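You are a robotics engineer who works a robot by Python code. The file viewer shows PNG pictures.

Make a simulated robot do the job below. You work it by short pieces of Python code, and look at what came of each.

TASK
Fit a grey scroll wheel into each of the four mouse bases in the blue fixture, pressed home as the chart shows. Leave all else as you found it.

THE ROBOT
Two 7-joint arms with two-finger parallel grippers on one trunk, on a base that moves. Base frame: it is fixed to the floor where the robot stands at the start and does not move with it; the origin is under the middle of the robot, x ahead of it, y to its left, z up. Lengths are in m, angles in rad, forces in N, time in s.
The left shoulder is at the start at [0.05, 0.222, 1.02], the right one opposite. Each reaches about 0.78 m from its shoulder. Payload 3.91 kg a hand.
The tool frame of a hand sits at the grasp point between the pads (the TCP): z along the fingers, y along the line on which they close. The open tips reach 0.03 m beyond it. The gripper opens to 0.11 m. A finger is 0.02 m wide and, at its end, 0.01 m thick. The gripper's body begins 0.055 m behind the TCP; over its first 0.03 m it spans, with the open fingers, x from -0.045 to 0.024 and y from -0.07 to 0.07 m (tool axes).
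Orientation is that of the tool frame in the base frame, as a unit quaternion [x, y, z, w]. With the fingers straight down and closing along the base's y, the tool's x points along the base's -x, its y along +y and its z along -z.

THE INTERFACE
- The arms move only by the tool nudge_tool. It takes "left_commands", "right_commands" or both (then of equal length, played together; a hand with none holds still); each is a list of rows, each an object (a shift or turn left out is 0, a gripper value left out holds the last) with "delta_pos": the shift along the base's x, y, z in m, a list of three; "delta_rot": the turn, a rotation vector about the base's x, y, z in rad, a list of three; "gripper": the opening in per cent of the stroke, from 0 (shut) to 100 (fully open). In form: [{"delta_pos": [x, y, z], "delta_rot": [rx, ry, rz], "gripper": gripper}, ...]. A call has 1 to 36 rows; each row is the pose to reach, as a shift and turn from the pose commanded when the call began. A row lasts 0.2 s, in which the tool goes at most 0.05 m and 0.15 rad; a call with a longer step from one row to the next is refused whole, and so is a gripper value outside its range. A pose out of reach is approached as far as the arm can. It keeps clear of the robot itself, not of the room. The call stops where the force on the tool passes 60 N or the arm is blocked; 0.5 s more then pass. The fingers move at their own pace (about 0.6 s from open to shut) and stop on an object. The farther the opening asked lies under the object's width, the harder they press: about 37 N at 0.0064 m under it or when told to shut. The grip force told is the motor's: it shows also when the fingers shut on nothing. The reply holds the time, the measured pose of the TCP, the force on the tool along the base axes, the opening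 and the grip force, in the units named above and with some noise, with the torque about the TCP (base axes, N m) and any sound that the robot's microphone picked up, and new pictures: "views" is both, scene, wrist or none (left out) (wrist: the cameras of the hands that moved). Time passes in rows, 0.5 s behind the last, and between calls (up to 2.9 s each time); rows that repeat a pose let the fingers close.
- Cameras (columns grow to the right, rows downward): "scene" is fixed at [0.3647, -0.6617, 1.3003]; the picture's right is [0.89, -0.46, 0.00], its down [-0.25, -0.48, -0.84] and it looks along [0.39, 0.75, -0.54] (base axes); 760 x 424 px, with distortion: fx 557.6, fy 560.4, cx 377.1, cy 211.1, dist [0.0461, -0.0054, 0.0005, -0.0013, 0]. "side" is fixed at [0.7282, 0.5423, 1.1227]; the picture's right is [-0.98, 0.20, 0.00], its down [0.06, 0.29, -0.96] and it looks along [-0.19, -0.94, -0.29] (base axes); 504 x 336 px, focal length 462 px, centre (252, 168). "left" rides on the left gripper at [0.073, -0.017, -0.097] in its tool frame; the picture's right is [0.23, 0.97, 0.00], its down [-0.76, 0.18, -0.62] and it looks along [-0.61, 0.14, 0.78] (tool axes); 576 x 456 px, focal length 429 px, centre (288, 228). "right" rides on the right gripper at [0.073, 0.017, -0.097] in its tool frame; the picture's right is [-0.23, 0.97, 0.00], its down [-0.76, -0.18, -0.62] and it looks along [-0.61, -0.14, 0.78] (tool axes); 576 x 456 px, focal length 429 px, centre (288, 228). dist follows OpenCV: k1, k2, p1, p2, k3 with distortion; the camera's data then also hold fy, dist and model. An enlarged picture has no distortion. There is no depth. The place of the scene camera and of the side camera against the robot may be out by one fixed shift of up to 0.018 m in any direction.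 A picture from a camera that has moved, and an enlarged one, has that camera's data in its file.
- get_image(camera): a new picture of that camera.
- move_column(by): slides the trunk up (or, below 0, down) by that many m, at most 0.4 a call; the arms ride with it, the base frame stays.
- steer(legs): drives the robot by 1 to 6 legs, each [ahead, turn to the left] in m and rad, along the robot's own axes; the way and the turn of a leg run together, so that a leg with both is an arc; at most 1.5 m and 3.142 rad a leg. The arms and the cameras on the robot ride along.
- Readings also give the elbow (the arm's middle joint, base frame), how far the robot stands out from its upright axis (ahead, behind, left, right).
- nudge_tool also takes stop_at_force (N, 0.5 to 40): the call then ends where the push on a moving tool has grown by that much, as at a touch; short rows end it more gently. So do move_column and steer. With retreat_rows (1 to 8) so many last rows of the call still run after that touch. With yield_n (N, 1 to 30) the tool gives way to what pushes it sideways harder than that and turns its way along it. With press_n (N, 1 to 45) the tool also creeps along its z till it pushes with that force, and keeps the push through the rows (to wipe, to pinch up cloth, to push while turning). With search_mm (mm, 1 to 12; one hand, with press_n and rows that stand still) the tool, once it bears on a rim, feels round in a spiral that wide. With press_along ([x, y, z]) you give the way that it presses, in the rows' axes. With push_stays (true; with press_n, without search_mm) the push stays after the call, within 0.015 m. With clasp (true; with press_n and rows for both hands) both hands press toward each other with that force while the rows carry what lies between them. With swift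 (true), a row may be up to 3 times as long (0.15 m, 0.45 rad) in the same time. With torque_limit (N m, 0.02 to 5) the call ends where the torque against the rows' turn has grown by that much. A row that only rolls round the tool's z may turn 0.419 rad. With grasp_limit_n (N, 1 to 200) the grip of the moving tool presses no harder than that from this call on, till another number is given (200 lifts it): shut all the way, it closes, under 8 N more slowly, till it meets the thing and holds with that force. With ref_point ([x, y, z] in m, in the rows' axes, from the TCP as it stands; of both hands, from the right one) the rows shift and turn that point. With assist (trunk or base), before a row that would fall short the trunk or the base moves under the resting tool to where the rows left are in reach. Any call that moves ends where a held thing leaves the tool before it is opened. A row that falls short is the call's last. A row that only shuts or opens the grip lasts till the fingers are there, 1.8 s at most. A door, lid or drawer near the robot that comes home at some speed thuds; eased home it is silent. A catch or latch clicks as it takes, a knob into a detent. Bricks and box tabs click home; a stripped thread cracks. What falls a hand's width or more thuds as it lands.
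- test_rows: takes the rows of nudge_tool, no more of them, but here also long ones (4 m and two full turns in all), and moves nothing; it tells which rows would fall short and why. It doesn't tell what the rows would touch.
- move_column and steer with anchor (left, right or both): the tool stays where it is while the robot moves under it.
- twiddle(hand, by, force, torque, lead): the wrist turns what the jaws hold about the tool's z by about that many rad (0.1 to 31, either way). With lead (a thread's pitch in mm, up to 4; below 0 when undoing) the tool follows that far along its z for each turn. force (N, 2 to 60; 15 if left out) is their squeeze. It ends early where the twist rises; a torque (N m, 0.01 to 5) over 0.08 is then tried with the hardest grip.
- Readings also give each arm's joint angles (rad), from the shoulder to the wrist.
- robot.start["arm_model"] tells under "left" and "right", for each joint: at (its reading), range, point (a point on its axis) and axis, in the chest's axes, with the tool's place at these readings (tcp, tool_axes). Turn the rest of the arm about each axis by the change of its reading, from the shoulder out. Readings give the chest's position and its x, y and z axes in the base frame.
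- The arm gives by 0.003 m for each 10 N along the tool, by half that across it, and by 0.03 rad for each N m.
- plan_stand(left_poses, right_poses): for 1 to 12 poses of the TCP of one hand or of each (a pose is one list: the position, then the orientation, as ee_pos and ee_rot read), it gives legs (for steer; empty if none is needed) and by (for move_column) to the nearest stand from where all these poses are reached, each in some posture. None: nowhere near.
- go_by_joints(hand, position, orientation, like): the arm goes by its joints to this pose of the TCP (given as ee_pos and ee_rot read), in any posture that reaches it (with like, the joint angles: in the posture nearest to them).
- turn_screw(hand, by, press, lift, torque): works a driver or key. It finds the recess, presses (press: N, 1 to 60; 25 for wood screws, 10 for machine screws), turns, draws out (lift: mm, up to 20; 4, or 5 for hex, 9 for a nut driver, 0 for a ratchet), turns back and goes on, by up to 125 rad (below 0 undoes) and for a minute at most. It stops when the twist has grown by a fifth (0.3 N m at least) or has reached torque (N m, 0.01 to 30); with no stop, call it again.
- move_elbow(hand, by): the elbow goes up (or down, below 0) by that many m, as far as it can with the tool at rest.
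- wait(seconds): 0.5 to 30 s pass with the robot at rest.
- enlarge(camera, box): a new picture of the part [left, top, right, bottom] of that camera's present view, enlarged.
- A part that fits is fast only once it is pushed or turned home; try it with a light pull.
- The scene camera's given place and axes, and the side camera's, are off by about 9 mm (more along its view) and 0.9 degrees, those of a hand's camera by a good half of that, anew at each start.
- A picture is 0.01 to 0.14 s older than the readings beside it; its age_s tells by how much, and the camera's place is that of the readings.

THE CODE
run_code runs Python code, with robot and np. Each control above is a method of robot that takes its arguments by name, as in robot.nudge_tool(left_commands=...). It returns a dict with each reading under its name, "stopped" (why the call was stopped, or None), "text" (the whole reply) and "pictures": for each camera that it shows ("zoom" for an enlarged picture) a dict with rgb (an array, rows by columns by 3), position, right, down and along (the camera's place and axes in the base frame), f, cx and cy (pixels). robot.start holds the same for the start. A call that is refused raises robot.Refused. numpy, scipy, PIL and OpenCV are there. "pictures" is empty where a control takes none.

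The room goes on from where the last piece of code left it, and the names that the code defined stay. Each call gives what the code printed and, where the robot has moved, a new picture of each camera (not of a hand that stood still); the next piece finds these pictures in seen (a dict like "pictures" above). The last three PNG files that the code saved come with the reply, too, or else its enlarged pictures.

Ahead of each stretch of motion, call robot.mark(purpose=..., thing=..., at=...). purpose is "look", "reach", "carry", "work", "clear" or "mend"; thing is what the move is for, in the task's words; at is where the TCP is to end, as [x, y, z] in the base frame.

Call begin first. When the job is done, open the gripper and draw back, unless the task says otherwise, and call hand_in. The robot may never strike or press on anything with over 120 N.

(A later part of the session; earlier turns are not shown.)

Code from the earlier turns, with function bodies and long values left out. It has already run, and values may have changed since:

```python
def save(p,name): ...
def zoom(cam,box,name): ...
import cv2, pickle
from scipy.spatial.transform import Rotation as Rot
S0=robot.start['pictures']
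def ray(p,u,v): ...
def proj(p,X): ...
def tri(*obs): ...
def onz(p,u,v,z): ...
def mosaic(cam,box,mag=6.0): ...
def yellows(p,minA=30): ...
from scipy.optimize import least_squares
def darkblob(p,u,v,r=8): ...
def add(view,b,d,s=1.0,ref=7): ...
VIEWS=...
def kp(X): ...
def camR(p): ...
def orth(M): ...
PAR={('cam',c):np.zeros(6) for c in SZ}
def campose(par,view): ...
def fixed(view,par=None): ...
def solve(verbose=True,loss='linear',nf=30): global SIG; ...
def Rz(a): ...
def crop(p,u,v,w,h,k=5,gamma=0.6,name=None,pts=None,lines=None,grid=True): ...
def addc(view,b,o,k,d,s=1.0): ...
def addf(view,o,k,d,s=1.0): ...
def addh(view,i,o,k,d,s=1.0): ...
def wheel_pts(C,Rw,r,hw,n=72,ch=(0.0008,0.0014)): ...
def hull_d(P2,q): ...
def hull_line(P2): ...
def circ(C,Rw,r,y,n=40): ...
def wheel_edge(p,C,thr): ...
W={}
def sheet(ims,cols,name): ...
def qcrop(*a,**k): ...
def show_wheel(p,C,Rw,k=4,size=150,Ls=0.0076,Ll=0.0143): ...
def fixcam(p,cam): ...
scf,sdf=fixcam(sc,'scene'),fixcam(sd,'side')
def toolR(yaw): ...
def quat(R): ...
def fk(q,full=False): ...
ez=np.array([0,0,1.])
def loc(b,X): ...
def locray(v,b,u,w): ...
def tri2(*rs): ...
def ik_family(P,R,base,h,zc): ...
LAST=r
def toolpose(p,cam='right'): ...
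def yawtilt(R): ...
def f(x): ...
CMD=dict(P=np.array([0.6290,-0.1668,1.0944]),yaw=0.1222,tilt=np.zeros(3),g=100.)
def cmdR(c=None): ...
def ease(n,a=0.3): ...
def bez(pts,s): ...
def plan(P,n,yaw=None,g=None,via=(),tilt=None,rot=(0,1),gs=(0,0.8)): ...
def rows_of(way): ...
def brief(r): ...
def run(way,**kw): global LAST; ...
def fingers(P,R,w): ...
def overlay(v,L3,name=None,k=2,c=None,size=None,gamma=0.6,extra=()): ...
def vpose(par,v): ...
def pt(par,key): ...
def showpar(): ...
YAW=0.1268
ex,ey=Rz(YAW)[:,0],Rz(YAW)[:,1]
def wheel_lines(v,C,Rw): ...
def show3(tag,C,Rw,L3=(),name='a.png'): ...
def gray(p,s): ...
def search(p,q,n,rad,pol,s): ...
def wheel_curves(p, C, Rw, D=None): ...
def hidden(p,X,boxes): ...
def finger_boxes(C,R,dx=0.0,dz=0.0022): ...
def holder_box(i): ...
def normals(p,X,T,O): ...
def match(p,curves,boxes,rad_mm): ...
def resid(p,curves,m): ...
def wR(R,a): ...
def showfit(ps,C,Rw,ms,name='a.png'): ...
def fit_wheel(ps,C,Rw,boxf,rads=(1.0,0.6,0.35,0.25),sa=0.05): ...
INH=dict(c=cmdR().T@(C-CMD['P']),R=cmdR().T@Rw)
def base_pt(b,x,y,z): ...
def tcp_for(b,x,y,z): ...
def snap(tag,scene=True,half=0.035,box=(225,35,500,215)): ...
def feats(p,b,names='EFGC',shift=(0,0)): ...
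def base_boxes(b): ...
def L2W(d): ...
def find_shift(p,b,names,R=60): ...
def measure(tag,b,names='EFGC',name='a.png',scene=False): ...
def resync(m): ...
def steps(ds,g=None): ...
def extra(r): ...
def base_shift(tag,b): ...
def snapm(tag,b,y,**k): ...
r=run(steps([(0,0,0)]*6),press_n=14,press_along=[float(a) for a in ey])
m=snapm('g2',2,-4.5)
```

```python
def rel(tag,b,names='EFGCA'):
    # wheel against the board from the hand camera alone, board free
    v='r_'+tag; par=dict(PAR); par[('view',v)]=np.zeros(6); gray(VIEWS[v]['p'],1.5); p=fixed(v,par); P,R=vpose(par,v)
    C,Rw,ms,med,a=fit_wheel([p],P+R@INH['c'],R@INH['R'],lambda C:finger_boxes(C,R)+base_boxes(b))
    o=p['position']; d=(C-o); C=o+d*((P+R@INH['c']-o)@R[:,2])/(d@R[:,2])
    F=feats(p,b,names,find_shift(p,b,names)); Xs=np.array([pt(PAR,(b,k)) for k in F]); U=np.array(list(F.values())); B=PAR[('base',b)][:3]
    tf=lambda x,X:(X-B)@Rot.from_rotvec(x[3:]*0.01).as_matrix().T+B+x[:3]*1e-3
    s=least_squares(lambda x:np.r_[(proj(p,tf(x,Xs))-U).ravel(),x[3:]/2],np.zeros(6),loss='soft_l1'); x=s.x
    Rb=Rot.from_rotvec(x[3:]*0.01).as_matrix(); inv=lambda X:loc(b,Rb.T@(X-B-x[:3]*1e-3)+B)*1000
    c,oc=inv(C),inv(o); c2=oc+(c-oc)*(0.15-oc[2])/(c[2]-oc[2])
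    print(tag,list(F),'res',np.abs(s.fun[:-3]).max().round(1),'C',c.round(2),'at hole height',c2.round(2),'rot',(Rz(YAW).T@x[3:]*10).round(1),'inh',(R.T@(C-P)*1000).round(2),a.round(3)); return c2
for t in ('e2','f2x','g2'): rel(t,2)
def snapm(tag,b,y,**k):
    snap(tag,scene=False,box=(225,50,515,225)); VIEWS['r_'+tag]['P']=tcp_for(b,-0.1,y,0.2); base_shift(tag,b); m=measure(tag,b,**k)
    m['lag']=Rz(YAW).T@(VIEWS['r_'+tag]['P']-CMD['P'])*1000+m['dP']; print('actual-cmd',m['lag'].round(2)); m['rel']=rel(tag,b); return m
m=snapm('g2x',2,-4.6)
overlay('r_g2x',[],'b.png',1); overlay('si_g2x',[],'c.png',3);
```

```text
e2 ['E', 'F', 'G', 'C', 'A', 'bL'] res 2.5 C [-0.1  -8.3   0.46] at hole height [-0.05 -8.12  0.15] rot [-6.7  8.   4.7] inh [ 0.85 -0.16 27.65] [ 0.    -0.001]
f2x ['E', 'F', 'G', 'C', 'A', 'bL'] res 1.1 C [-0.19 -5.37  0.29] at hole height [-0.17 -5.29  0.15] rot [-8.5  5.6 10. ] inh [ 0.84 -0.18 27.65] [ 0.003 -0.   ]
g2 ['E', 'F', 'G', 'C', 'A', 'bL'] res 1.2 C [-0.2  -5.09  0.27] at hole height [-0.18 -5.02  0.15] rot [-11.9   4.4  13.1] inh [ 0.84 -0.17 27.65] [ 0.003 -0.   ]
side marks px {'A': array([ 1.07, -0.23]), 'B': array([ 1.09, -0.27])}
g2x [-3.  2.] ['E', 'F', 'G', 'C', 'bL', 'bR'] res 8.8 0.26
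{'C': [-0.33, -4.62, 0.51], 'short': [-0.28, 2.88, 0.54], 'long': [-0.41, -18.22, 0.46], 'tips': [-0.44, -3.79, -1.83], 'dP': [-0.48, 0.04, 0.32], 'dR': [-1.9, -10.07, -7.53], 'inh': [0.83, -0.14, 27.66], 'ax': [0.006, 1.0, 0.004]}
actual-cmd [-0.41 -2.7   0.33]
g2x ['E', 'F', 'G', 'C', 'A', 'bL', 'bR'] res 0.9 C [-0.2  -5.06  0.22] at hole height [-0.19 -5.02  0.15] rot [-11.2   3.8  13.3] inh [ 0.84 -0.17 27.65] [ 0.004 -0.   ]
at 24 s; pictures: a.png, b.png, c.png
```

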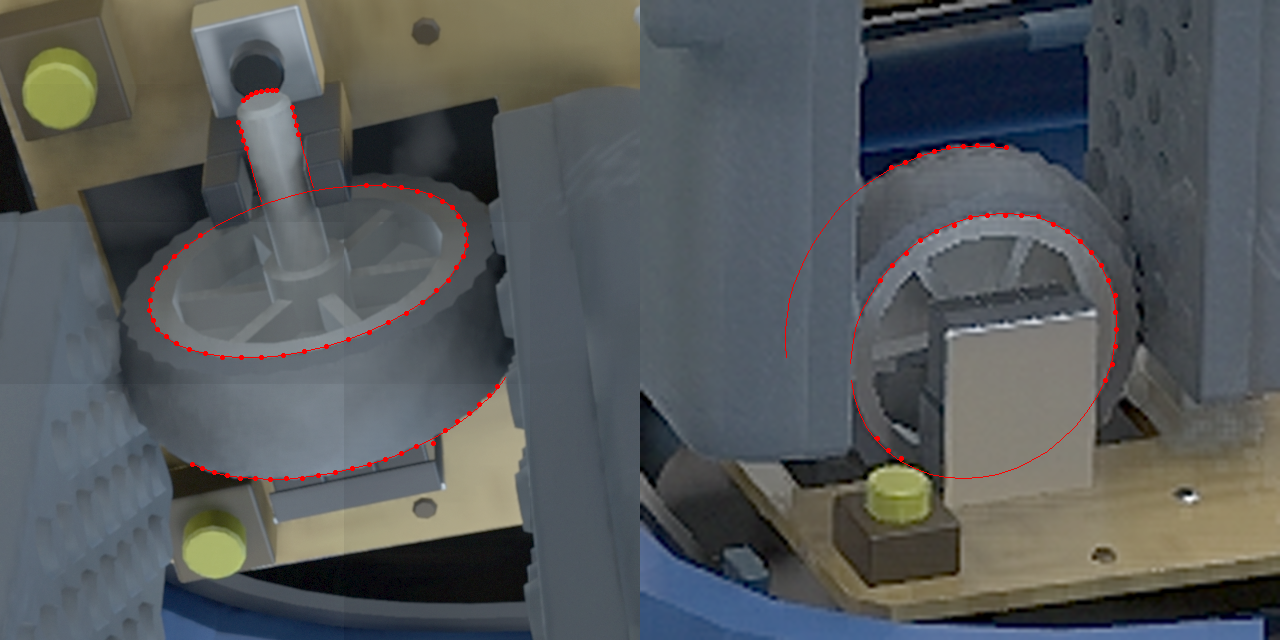

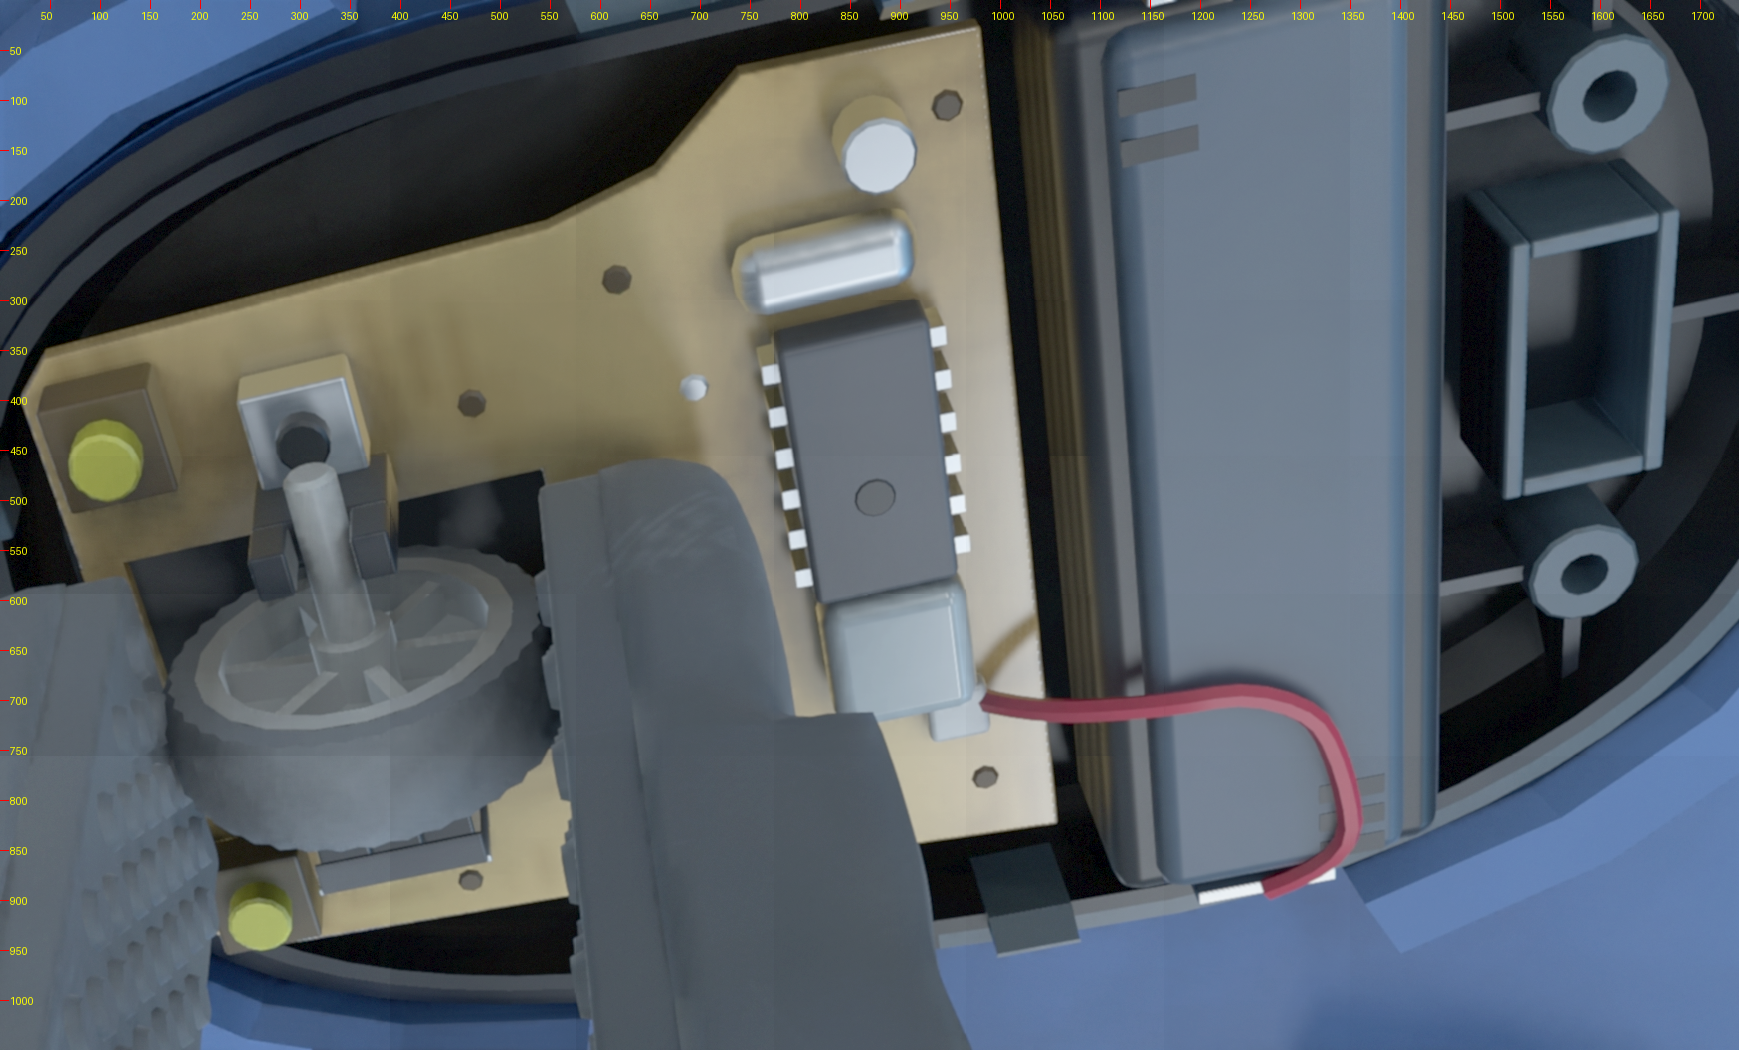

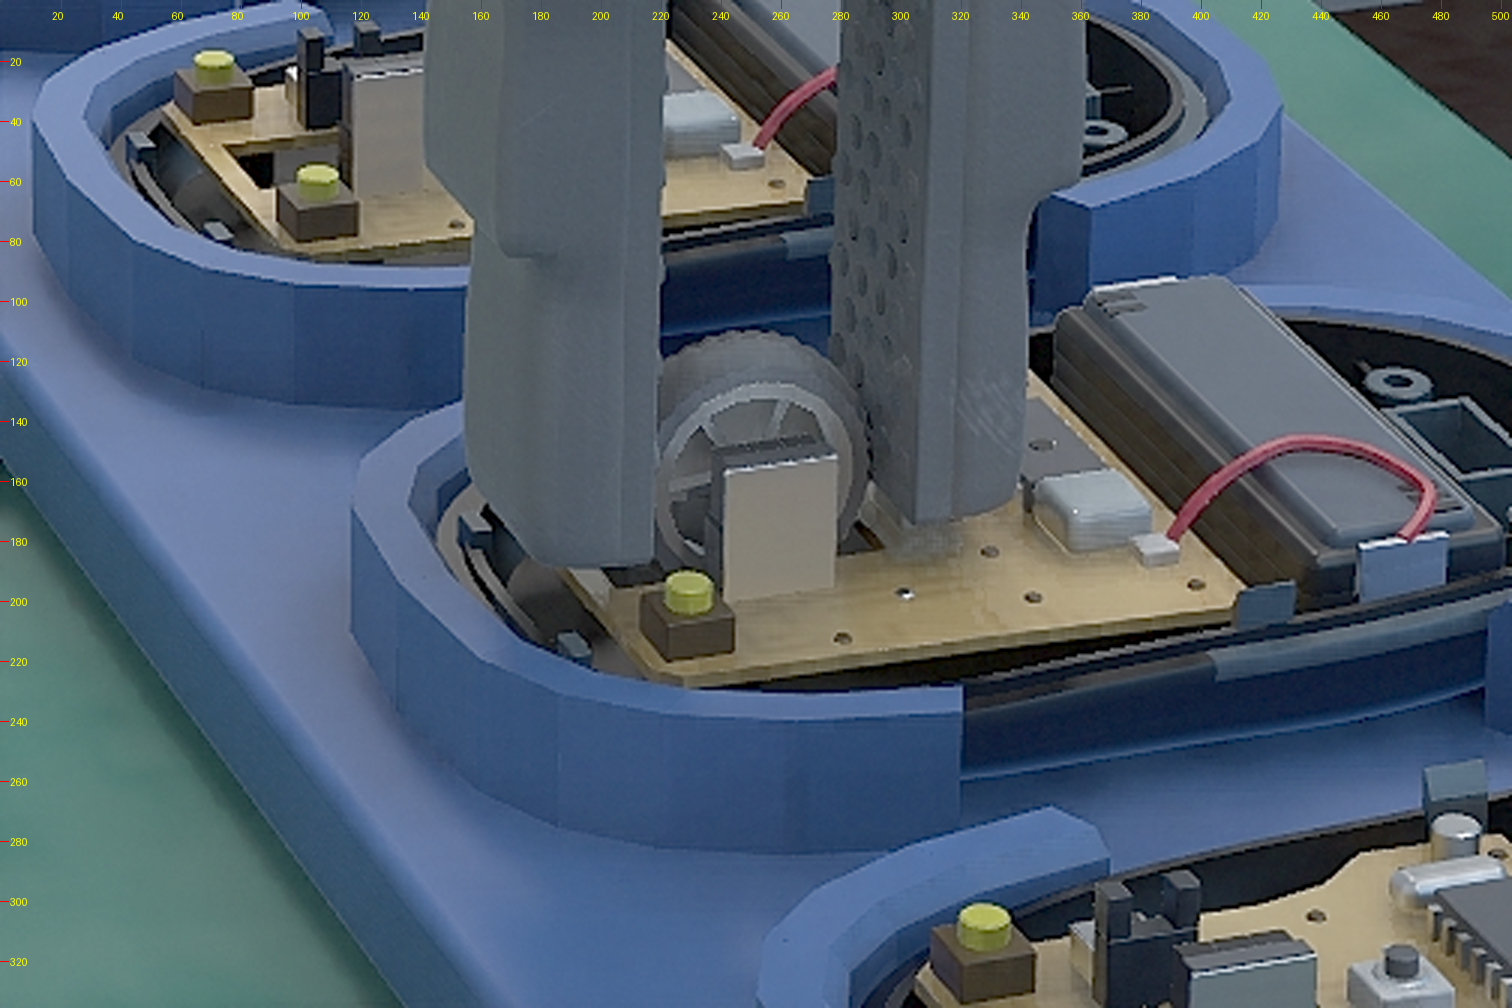

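```python
mc=mosaic('scene',[425,130,605,280]); pc=fixcam(mc,'scene')
B=np.array([0.7490,0.1018,0.8045]); 
def rect(sl):
    up=ex*np.sin(sl)+ez*np.cos(sl); n=np.cross(-ey,up)
    def on(u,v):
        o,d=ray(scf,u,v); X=o+d*((B-o)@n)/(d@n); return np.array([(X-B)@-ey,(X-B)@up])
    c=on(515,202); k=8000; Wd,H=1700,900
    uu,vv=np.meshgrid((np.arange(Wd)-Wd/2)/k+c[0],-(np.arange(H)-H/2)/k+c[1])
    X=B+uu.reshape(-1,1)*-ey+vv.reshape(-1,1)*up; q=proj(pc,X).reshape(H,Wd,2).astype(np.float32)
    return cv2.remap(mc['rgb'],q[...,0],q[...,1],cv2.INTER_CUBIC)
im=rect(0.40); qcrop(dict(rgb=im),850,450,1700,900,1,1.0,'a.png');
```

```text
at 24 s; pictures: a.png
```

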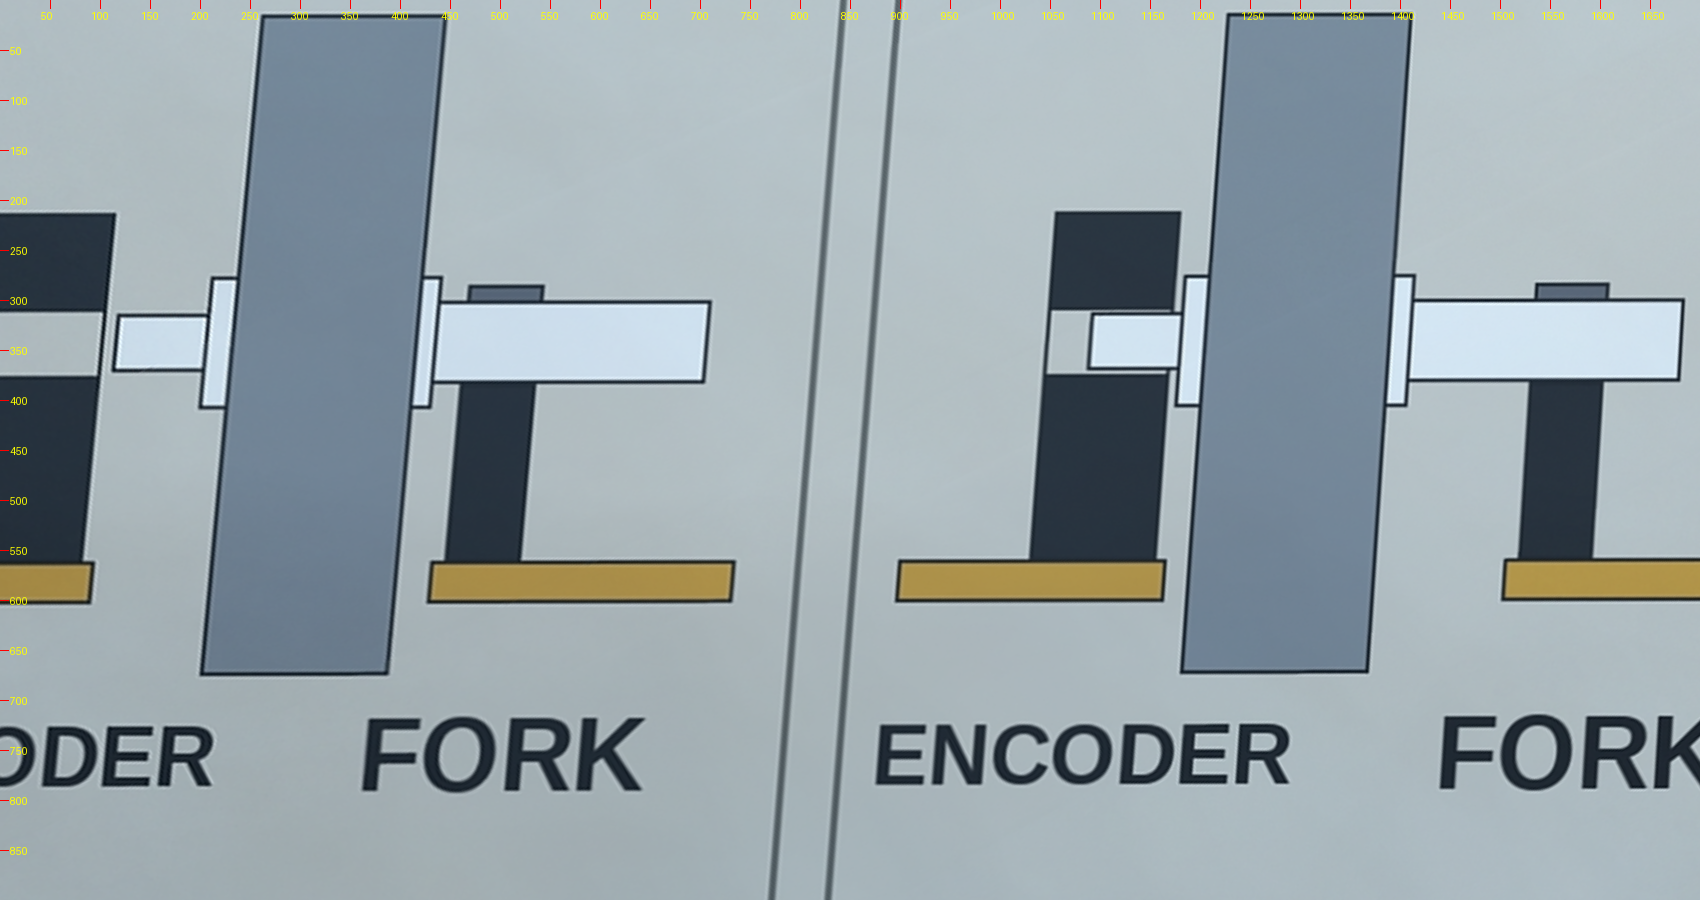

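```python
r=run(steps([(0,0,0)]*7),press_n=22,press_along=[float(a) for a in ey]); extra(r)
m=snapm('h2',2,-4.3)
```

```text
t 25.5 stop None ee [ 0.5777 -0.074   0.8587] cmd [ 0.5781 -0.0746  0.8573] F(local) [ -1.3 -20.7   7.9] w 0.0216 gf 21.7
['right_ft_force: [1.3, -20.7, 7.9]', 'right_mean force: [1.81, -19.03, 6.21]', 'right_wrist_torque: [-0.63, 0.02, 0.02]', 'right_elbow: [0.508, -0.3416, 1.0992]']
side marks px {'A': array([ 2.07, -0.63]), 'B': array([ 1.81, -1.06])}
h2 [ -9. -25.] ['E', 'F', 'G', 'C'] res 13.9 0.38
{'C': [-0.63, -4.36, 0.86], 'short': [-0.7, 3.14, 0.73], 'long': [-0.5, -17.96, 1.11], 'tips': [-0.81, -2.3, -1.4], 'dP': [-0.62, 1.2, 0.76], 'dR': [-1.07, -2.22, 5.94], 'inh': [2.06, -0.17, 27.74], 'ax': [-0.01, 1.0, -0.018]}
actual-cmd [-0.55 -1.24  0.76]
h2 ['E', 'F', 'G', 'C'] res 0.4 C [-0.14 -4.51 -0.01] at hole height [-0.16 -4.6   0.15] rot [-26.2 -10.2  15.7] inh [ 2.11 -0.18 27.65] [-0.018  0.003]
at 26 s; pictures: scene, side, a.png
```

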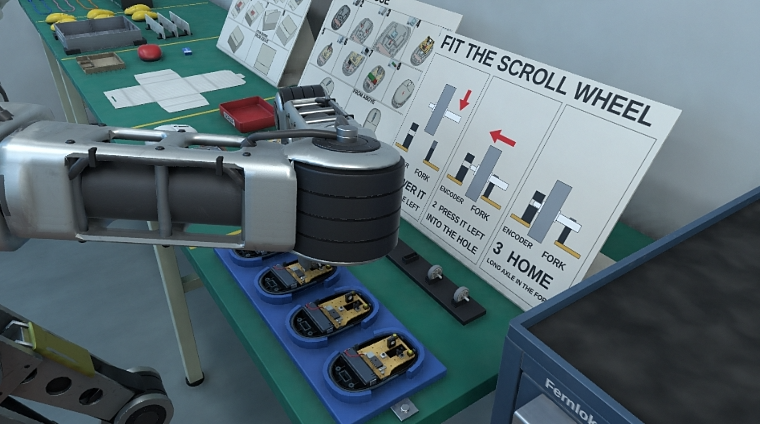

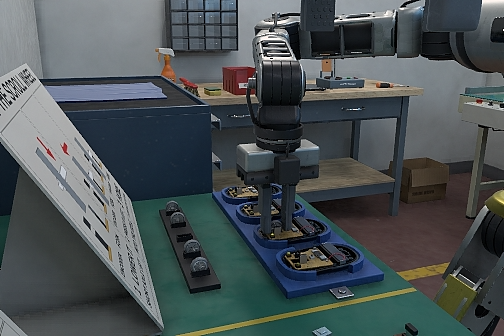

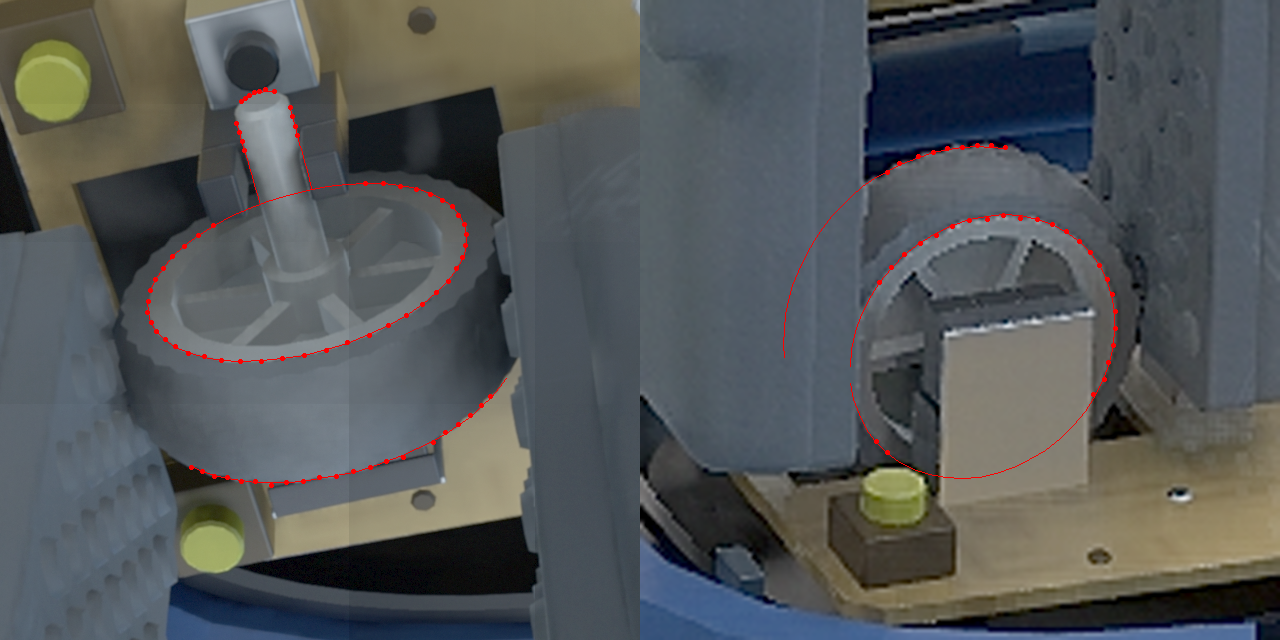

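```python
INH['c']=np.array([2.1,-0.17,27.65])*1e-3
r=run(steps([(0,0,0)]*6),press_n=2.5,press_along=[float(-a) for a in ey]); extra(r)
m=snapm('i2',2,-4.8)
```

```text
t 26.9 stop None ee [ 0.5789 -0.0765  0.8578] cmd [ 0.5781 -0.0746  0.8573] F(local) [1.8 5.5 2.4] w 0.0218 gf 21.7
['right_ft_force: [1.1, 5.7, 2.4]', 'right_mean force: [0.89, -0.19, 3.02]', 'right_wrist_torque: [0.08, 0.07, -0.12]', 'right_elbow: [0.5036, -0.353, 1.0995]']
side marks px {'A': array([-0.62, -3.32]), 'B': array([-0.58, -4.07])}
i2 [-1. -6.] ['E', 'F', 'G', 'C', 'bL', 'bR'] res 2.8 0.47
{'C': [-0.22, -5.34, 0.84], 'short': [-0.05, 2.14, 0.39], 'long': [-0.53, -18.92, 1.64], 'tips': [-0.31, -2.05, -2.9], 'dP': [-0.13, 0.6, -0.75], 'dR': [1.59, -3.08, -2.69], 'inh': [3.29, -0.11, 26.26], 'ax': [0.022, 0.998, -0.059]}
actual-cmd [-0.07 -1.07 -0.74]
i2 ['E', 'F', 'G', 'C', 'A', 'bL', 'bR'] res 0.7 C [-0.02 -4.94  0.39] at hole height [ 0.02 -4.81  0.15] rot [-4.6 15.7  6.6] inh [ 2.54 -0.34 27.65] [-0.063 -0.022]
at 27 s; pictures: scene, side, a.png
```

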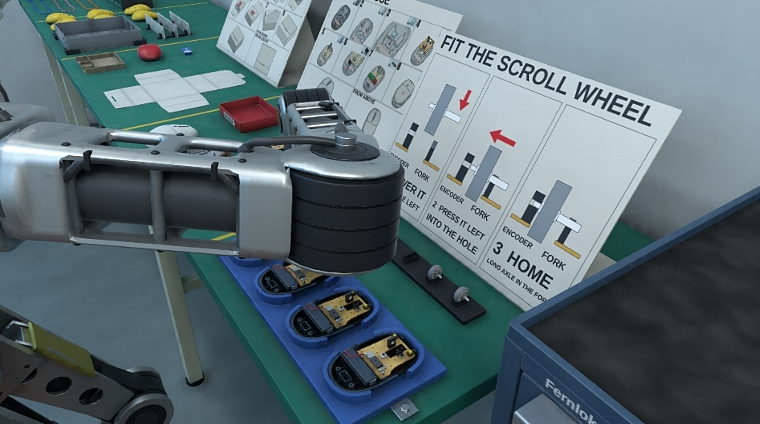

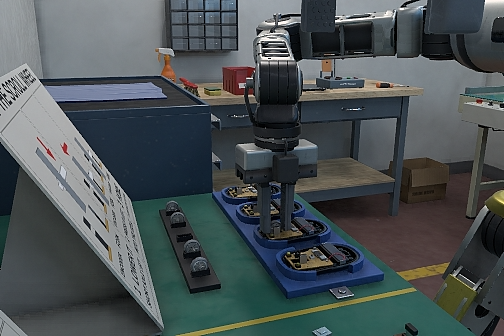

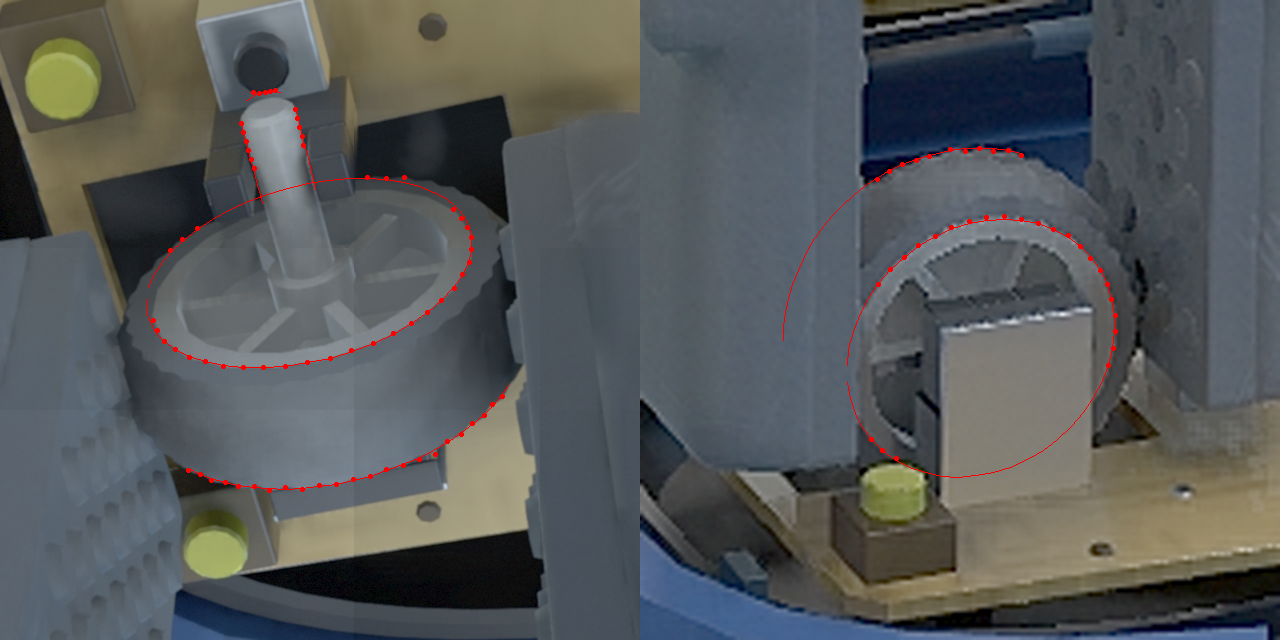

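```python
CMD['P']=CMD['P']+L2W([-0.3,-2.4,-0.6])
def leave_and_reach(i,n=13):
    up=CMD['P']+[0,0,0.018]
    robot.mark(purpose='clear',thing='grey scroll wheel',at=[float(a) for a in up])
    way=[dict(P=CMD['P'].copy(),yaw=CMD['yaw'],tilt=CMD['tilt'],g=27.)]+plan(up,3)
    r=run(way); extra(r)
    T=W[i]+0.0003*ey+[0,0,0.0282]
    robot.mark(purpose='reach',thing='grey scroll wheel',at=[float(a) for a in T])
    way=plan(T,n,g=30,via=[CMD['P']+[0,0,0.015],T+[0,0,0.06],T+[0,0,0.04],T+[0,0,0.03]])
    for w in way:
        d=Rz(YAW).T@(w['P']-T)
        assert d[2]>0.0155 or abs(d[0])<0.0015,d
    return run(way)
r=leave_and_reach(1)
def at_wheel(tag,i,scene=True,held=False):
    snap(tag,scene=scene,box=(235,105,335,205))
    ps=[fixed('r_'+tag)]; gray(ps[0],1.5); bx=lambda C:holder_box(i)+(finger_boxes(C,cmdR()) if held else [])
    best=None
    for dx in (-1.5,0,1.5):
        for dy in (-1.5,0,1.5):
            o=fit_wheel(ps,W[i]+L2W([dx,dy,0]),Rz(YAW),bx,sa=0.02); sc_=o[3]/max(1,sum(k[2].sum() for k in o[2][0]))
            if best is None or sc_<best[0]: best=(sc_,o)
    C,Rw,ms,med,a=best[1]; c=cmdR().T@(C-CMD['P']); print('wheel in tool',c*1000,'local',Rz(YAW).T@(C-CMD['P'])*1000,a,med)
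    ims=[qcrop(ps[0],*proj(ps[0],C),600,600,1,0.6,lines=[proj(ps[0],cv[1]) for cv in wheel_curves(ps[0],C,Rw)],grid=False)]
    Pa=W[i]-cmdR()@c
    for v in ['si_'+tag]+(['sc_'+tag] if scene else []): ims.append(overlay(v,fingers(Pa,cmdR(),LAST['right_gripper_width']+0.0016),None,3,c=W[i],size=(220,200)))
    sheet(ims,3,'a.png'); return c,cmdR().T@Rw
c,Ri=at_wheel('p1',1)
```

```text
t 28.8 stop None ee [ 0.5778 -0.08    0.8743] cmd [ 0.5781 -0.0771  0.8747] F(local) [-0.8  0.   0.6] w 0.0299 gf 0.0
['right_ft_force: [-0.8, -0.1, 0.6]', 'right_wrist_torque: [0.0, 0.0, 0.03]', 'right_elbow: [0.5019, -0.3574, 1.1032]']
t 31.8 stop None ee [0.7015 0.0003 0.8488] cmd [0.7009 0.0004 0.8495] F(local) [-0.4  0.6 -0.6] w 0.0327 gf 0.0
wheel in tool [-1.1595  0.2821 27.9463] local [ -0.2821   1.1595 -27.9463] [0.003  0.0027] 0.31
at 32 s; pictures: scene, right, side, a.png
```

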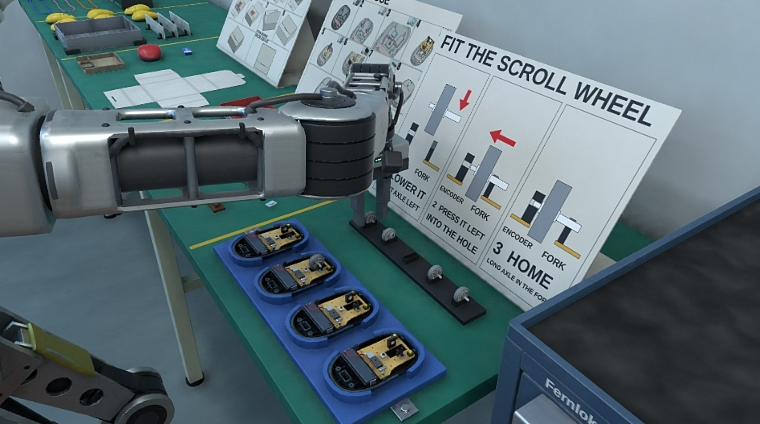

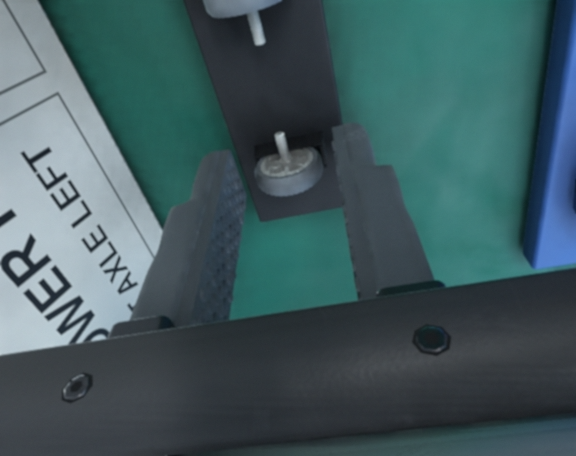

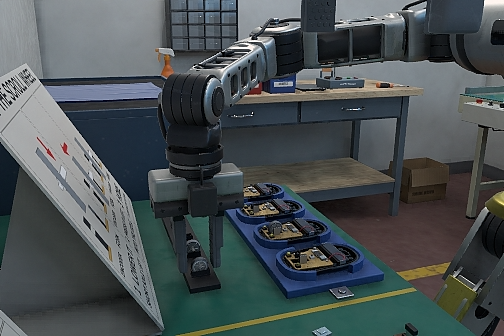

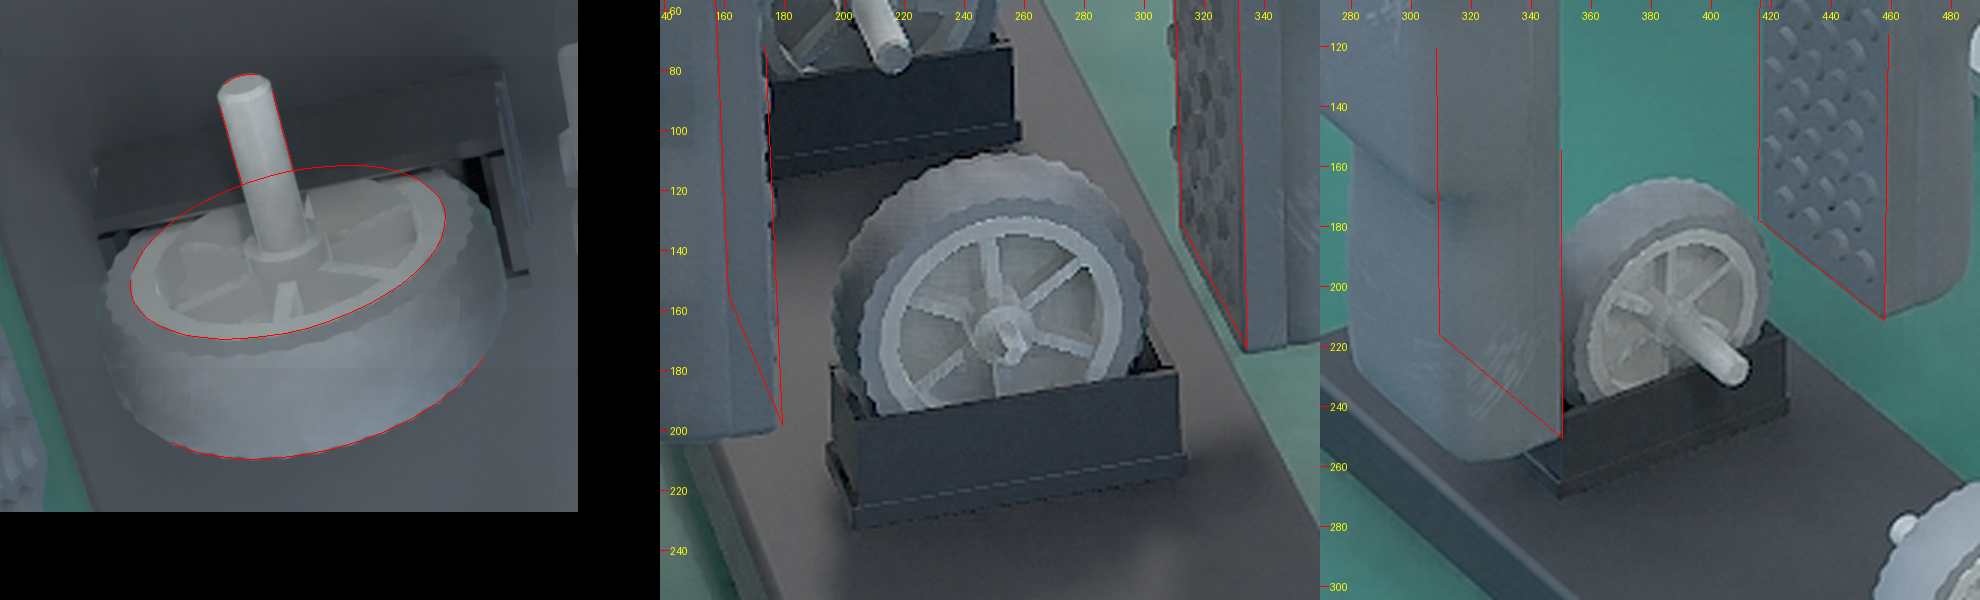

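```python
def check(b,name='a.png',tag='chk'):
    X=base_pt(b,-12,-5,-3); ps=[]; obs=[]
    for cam,names in (('scene','BCDEFG'),('side','ABF')):
        pf=fixcam(S0[cam],cam); cc=proj(pf,X); h=pf['f']*0.03/np.linalg.norm(X-pf['position'])
        VIEWS[cam+tag]=dict(cam=cam,p=mosaic(cam,[cc[0]-h,cc[1]-h,cc[0]+h,cc[1]+h])); p=fixed(cam+tag); ps.append(p)
        for k in names:
            q=proj(p,pt(PAR,(b,k)))
            try:
                u=np.array(darkblob(p,*q,6 if cam=='scene' else 5))
                if np.linalg.norm(u-q)<5: obs.append((p,pt(PAR,(b,k)),u,cam[:2]+k,(u-q).round(1)))
            except Exception: pass
    B=PAR[('base',b)][:3]; tf=lambda x,X:Rz(x[3]*0.01)@(X-B)+B+x[:3]*1e-3
    s=least_squares(lambda x:np.concatenate([proj(o[0],tf(x,o[1]))-o[2] for o in obs]),np.zeros(4),loss='cauchy',f_scale=0.5); x=s.x
    print('base',b,'shift',(Rz(YAW).T@x[:3]).round(2),'yaw mrad',round(x[3]*10,1),'n',len(obs),'res',np.median(np.abs(s.fun)).round(2))
    C,Rw,ms,med,a=fit_wheel(ps,tf(x,base_pt(b,-0.1,-4.7,0.1)),Rz(YAW),lambda C:base_boxes(b),rads=(0.6,0.4,0.3))
    print('  wheel',(loc(b,Rz(x[3]*0.01).T@(C-B-x[:3]*1e-3)+B)*1000).round(2),'axis',(Rz(YAW+x[3]*0.01).T@Rw[:,1]).round(3),med)
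    ims=[qcrop(p,*proj(p,C),170,150,5,0.6,grid=False,pts=np.vstack([e[ok] for e,n,ok,_ in m])) for p,m in zip(ps,ms)]; sheet(ims,2,name)
check(2)
```

```text
base 2 shift [0.   0.05 0.04] yaw mrad -0.9 n 9 res 0.14
  wheel [-0.11 -4.36  0.26] axis [ 0.01   1.    -0.018] 0.42
at 32 s; pictures: a.png
```

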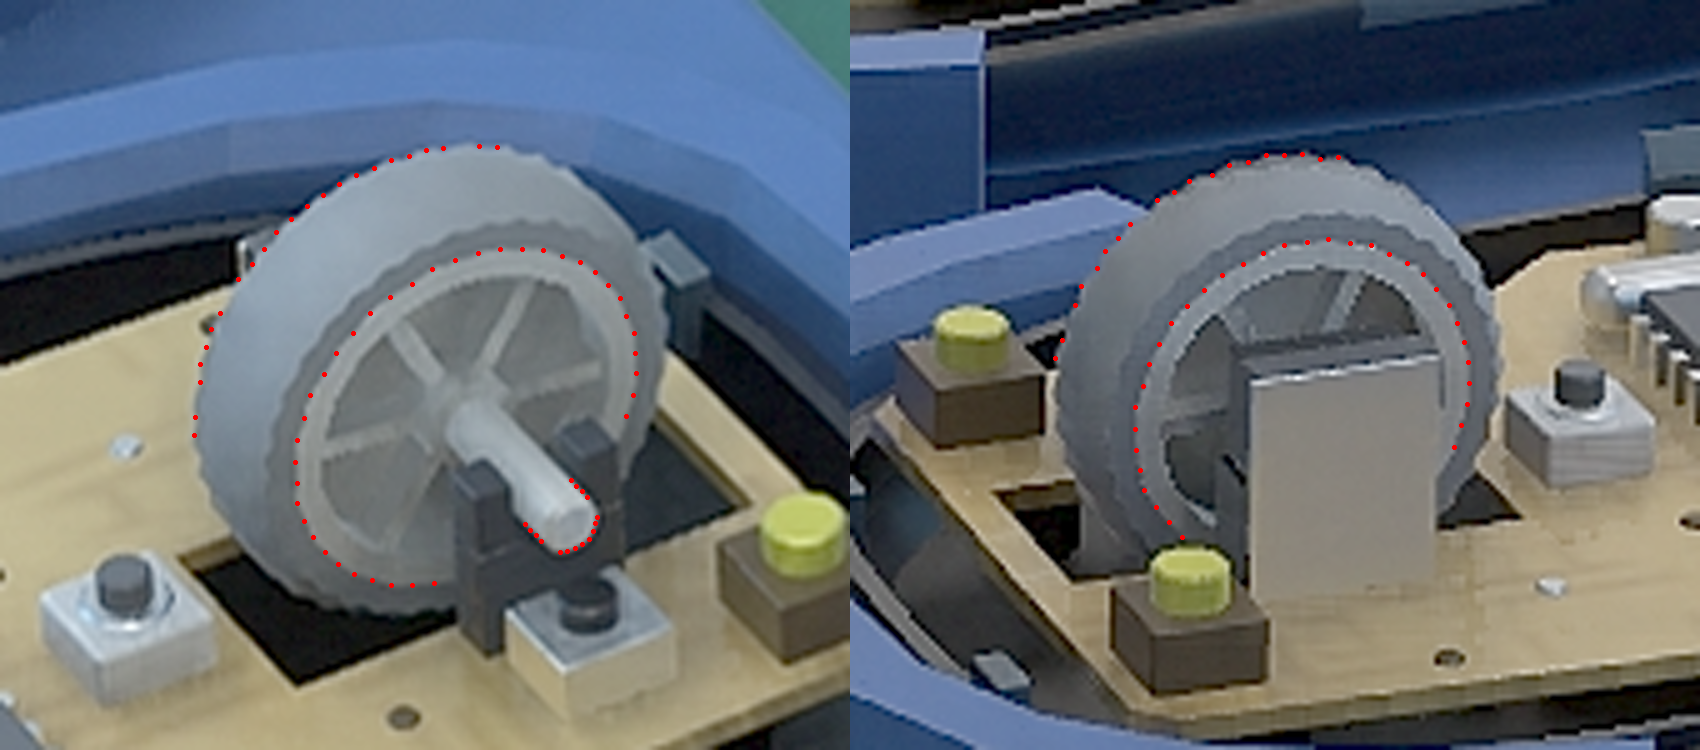

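```python
def grip(i,c):
    CMD['P']=W[i]-cmdR()@c
    d=Rz(YAW).T@(cmdR()@(c-np.array([0.4,-0.17,28.25])*1e-3))*1000; print('trim',d.round(2))
    if np.abs(d).max()<0.6: way=steps([(0,0,0)],g=0.)
    else: way=steps([d*0.6],g=27.)+steps([d],g=24.)+steps([d],g=0.)
    return run(way,grasp_limit_n=32)
def carry(b,z=7.0,n=13):
    T=tcp_for(b,-0.1,-8.25,z)
    way=plan(T,n,via=[CMD['P']+[0,0,0.03],CMD['P']+[0,0,0.06],T+[0,0,0.055],T+[0,0,0.035],T+[0,0,0.02]])
    for w in way:
        d=Rz(YAW).T@(w['P']-T)*1000; d0=Rz(YAW).T@(w['P']-CMD['P'])*1000
        assert d[2]+z>18.5 or np.hypot(*d[:2])<1.5 or np.hypot(*d[:2])>50,d
        assert d0[2]>9 or np.hypot(*d0[:2])<0.6,d0
    robot.mark(purpose='carry',thing='grey scroll wheel',at=[float(a) for a in tcp_for(b,-0.1,-8.25,0.2)])
    return run(way)
r=grip(1,c)
c,Ri=at_wheel('q1',1,held=True)
```

```text
trim [-0.45  1.56  0.3 ]
t 32.8 stop None ee [0.7    0.0006 0.8484] cmd [0.7007 0.0005 0.8495] F(local) [-1.  -0.3 -0.2] w 0.0213 gf 29.1
wheel in tool [-0.1394 -0.4038 27.6301] local [  0.4038   0.1394 -27.6301] [-0.0139 -0.0218] 0.21
at 33 s; pictures: scene, right, side, a.png
```

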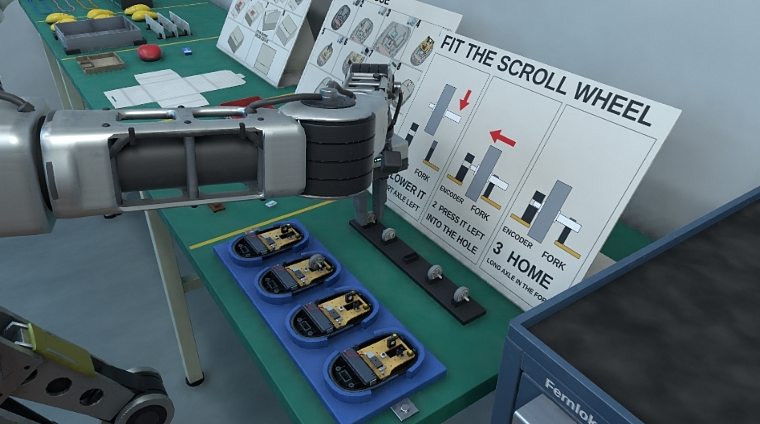

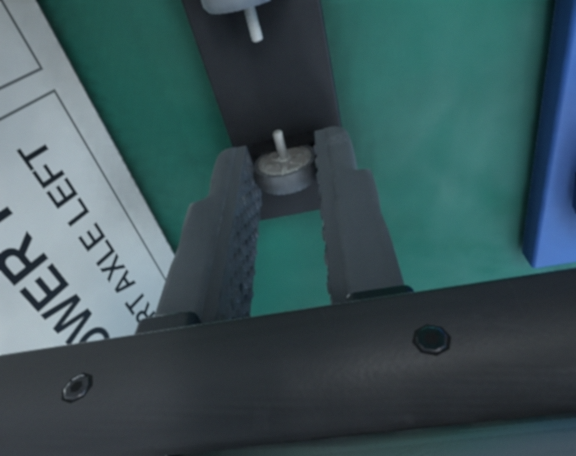

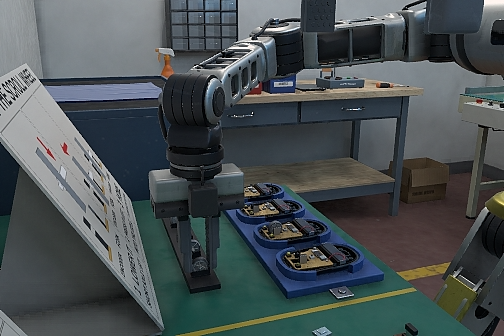

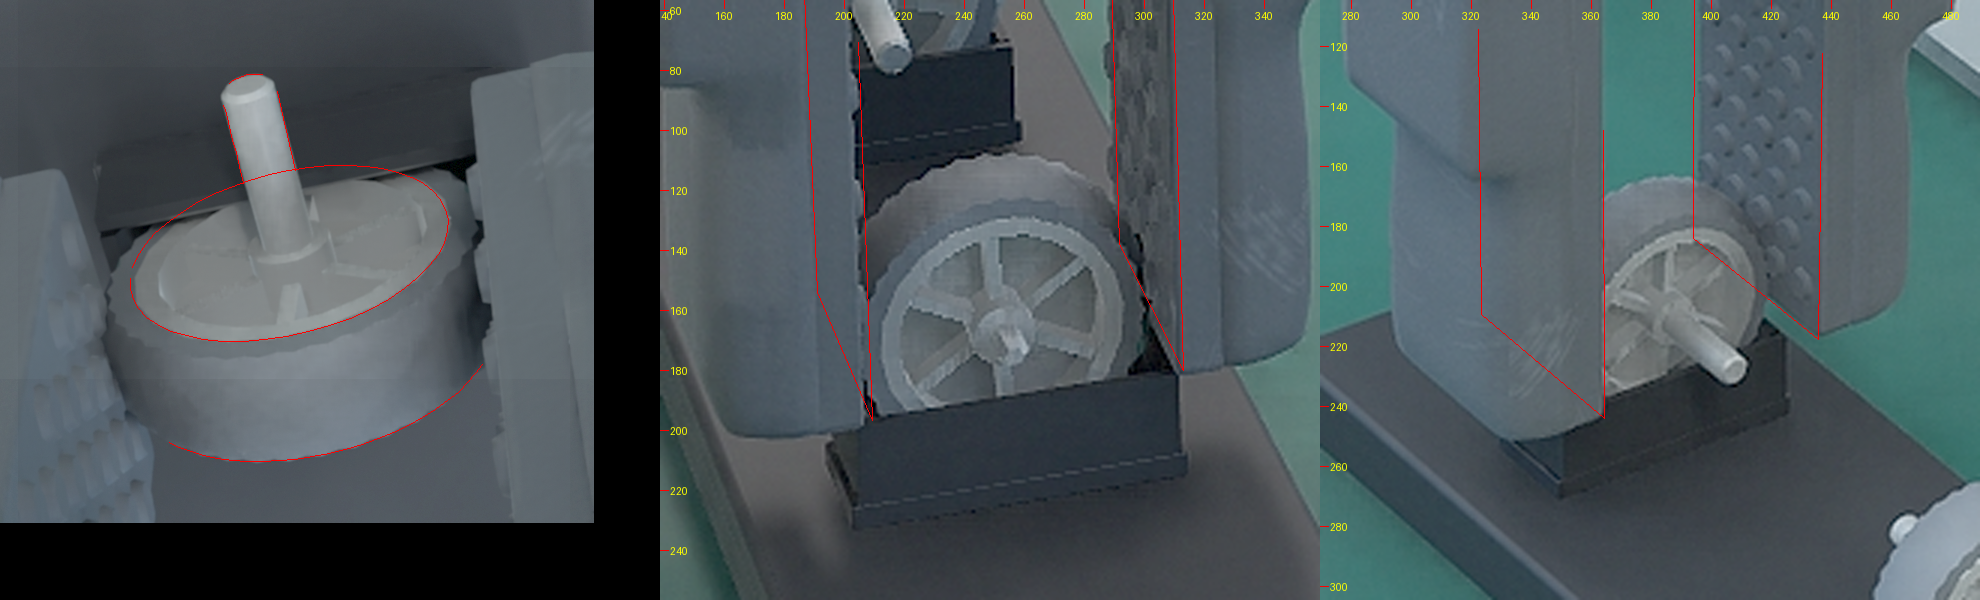

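```python
INH=dict(c=c.copy(),R=Ri.copy())
def tilt_for(lean):
    R=Rot.from_rotvec(lean*ey).as_matrix(); a=R@toolR(YAW+np.pi/2)@INH['R'][:,1]; t=ey+0.006*ez; t/=np.linalg.norm(t)
    return (Rot.from_rotvec(np.cross(a,t))*Rot.from_matrix(R)).as_rotvec()
TILT=tilt_for(0.035); print(TILT)
def tcp_for(b,x,y,z): return base_pt(b,x,y,z)-Rot.from_rotvec(TILT).as_matrix()@toolR(YAW+np.pi/2)@INH['c']
def carry(b,z=7.0,n=14):
    T=tcp_for(b,-0.1,-8.2,z)
    way=plan(T,n,tilt=TILT,rot=(0.15,0.8),via=[CMD['P']+[0,0,0.03],CMD['P']+[0,0,0.06],T+[0,0,0.055],T+[0,0,0.035],T+[0,0,0.02]])
    for w in way:
        d=Rz(YAW).T@(w['P']-T)*1000; d0=Rz(YAW).T@(w['P']-CMD['P'])*1000
        assert d[2]+z>18.5 or np.hypot(*d[:2])<1.5 or np.hypot(*d[:2])>50,d
        assert d0[2]>9 or np.hypot(*d0[:2])<0.6,d0
    robot.mark(purpose='carry',thing='grey scroll wheel',at=[float(a) for a in tcp_for(b,-0.1,-8.2,0.2)])
    return run(way)
r=carry(1)
def look(tag,b):
    snap(tag,scene=False,box=(225,45,510,220)); m=measure(tag,b); print(LAST['right_elbow']); return m
m=look('a1',1)
```

```text
[0.0157 0.0371 0.0217]
t 36.0 stop None ee [0.5682 0.0109 0.865 ] cmd [0.5681 0.011  0.8641] F(local) [0.1 1.  0.6] w 0.0217 gf 29.1
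a1 [ 5. -9.] ['E', 'F', 'G', 'C', 'bL', 'bR'] res 0.9 0.26
{'C': [0.1, -7.72, 7.25], 'short': [-0.06, -0.23, 7.44], 'long': [0.4, -21.31, 6.91], 'tips': [-0.15, -8.04, 4.97], 'dP': [0.4, 0.25, 0.33], 'dR': [0.21, -0.25, -4.27], 'inh': [-0.36, -0.19, 27.72], 'ax': [-0.019, 1.0, 0.025]}
[0.5324, -0.2764, 1.0921]
at 36 s; pictures: scene, right, side, a.png
```

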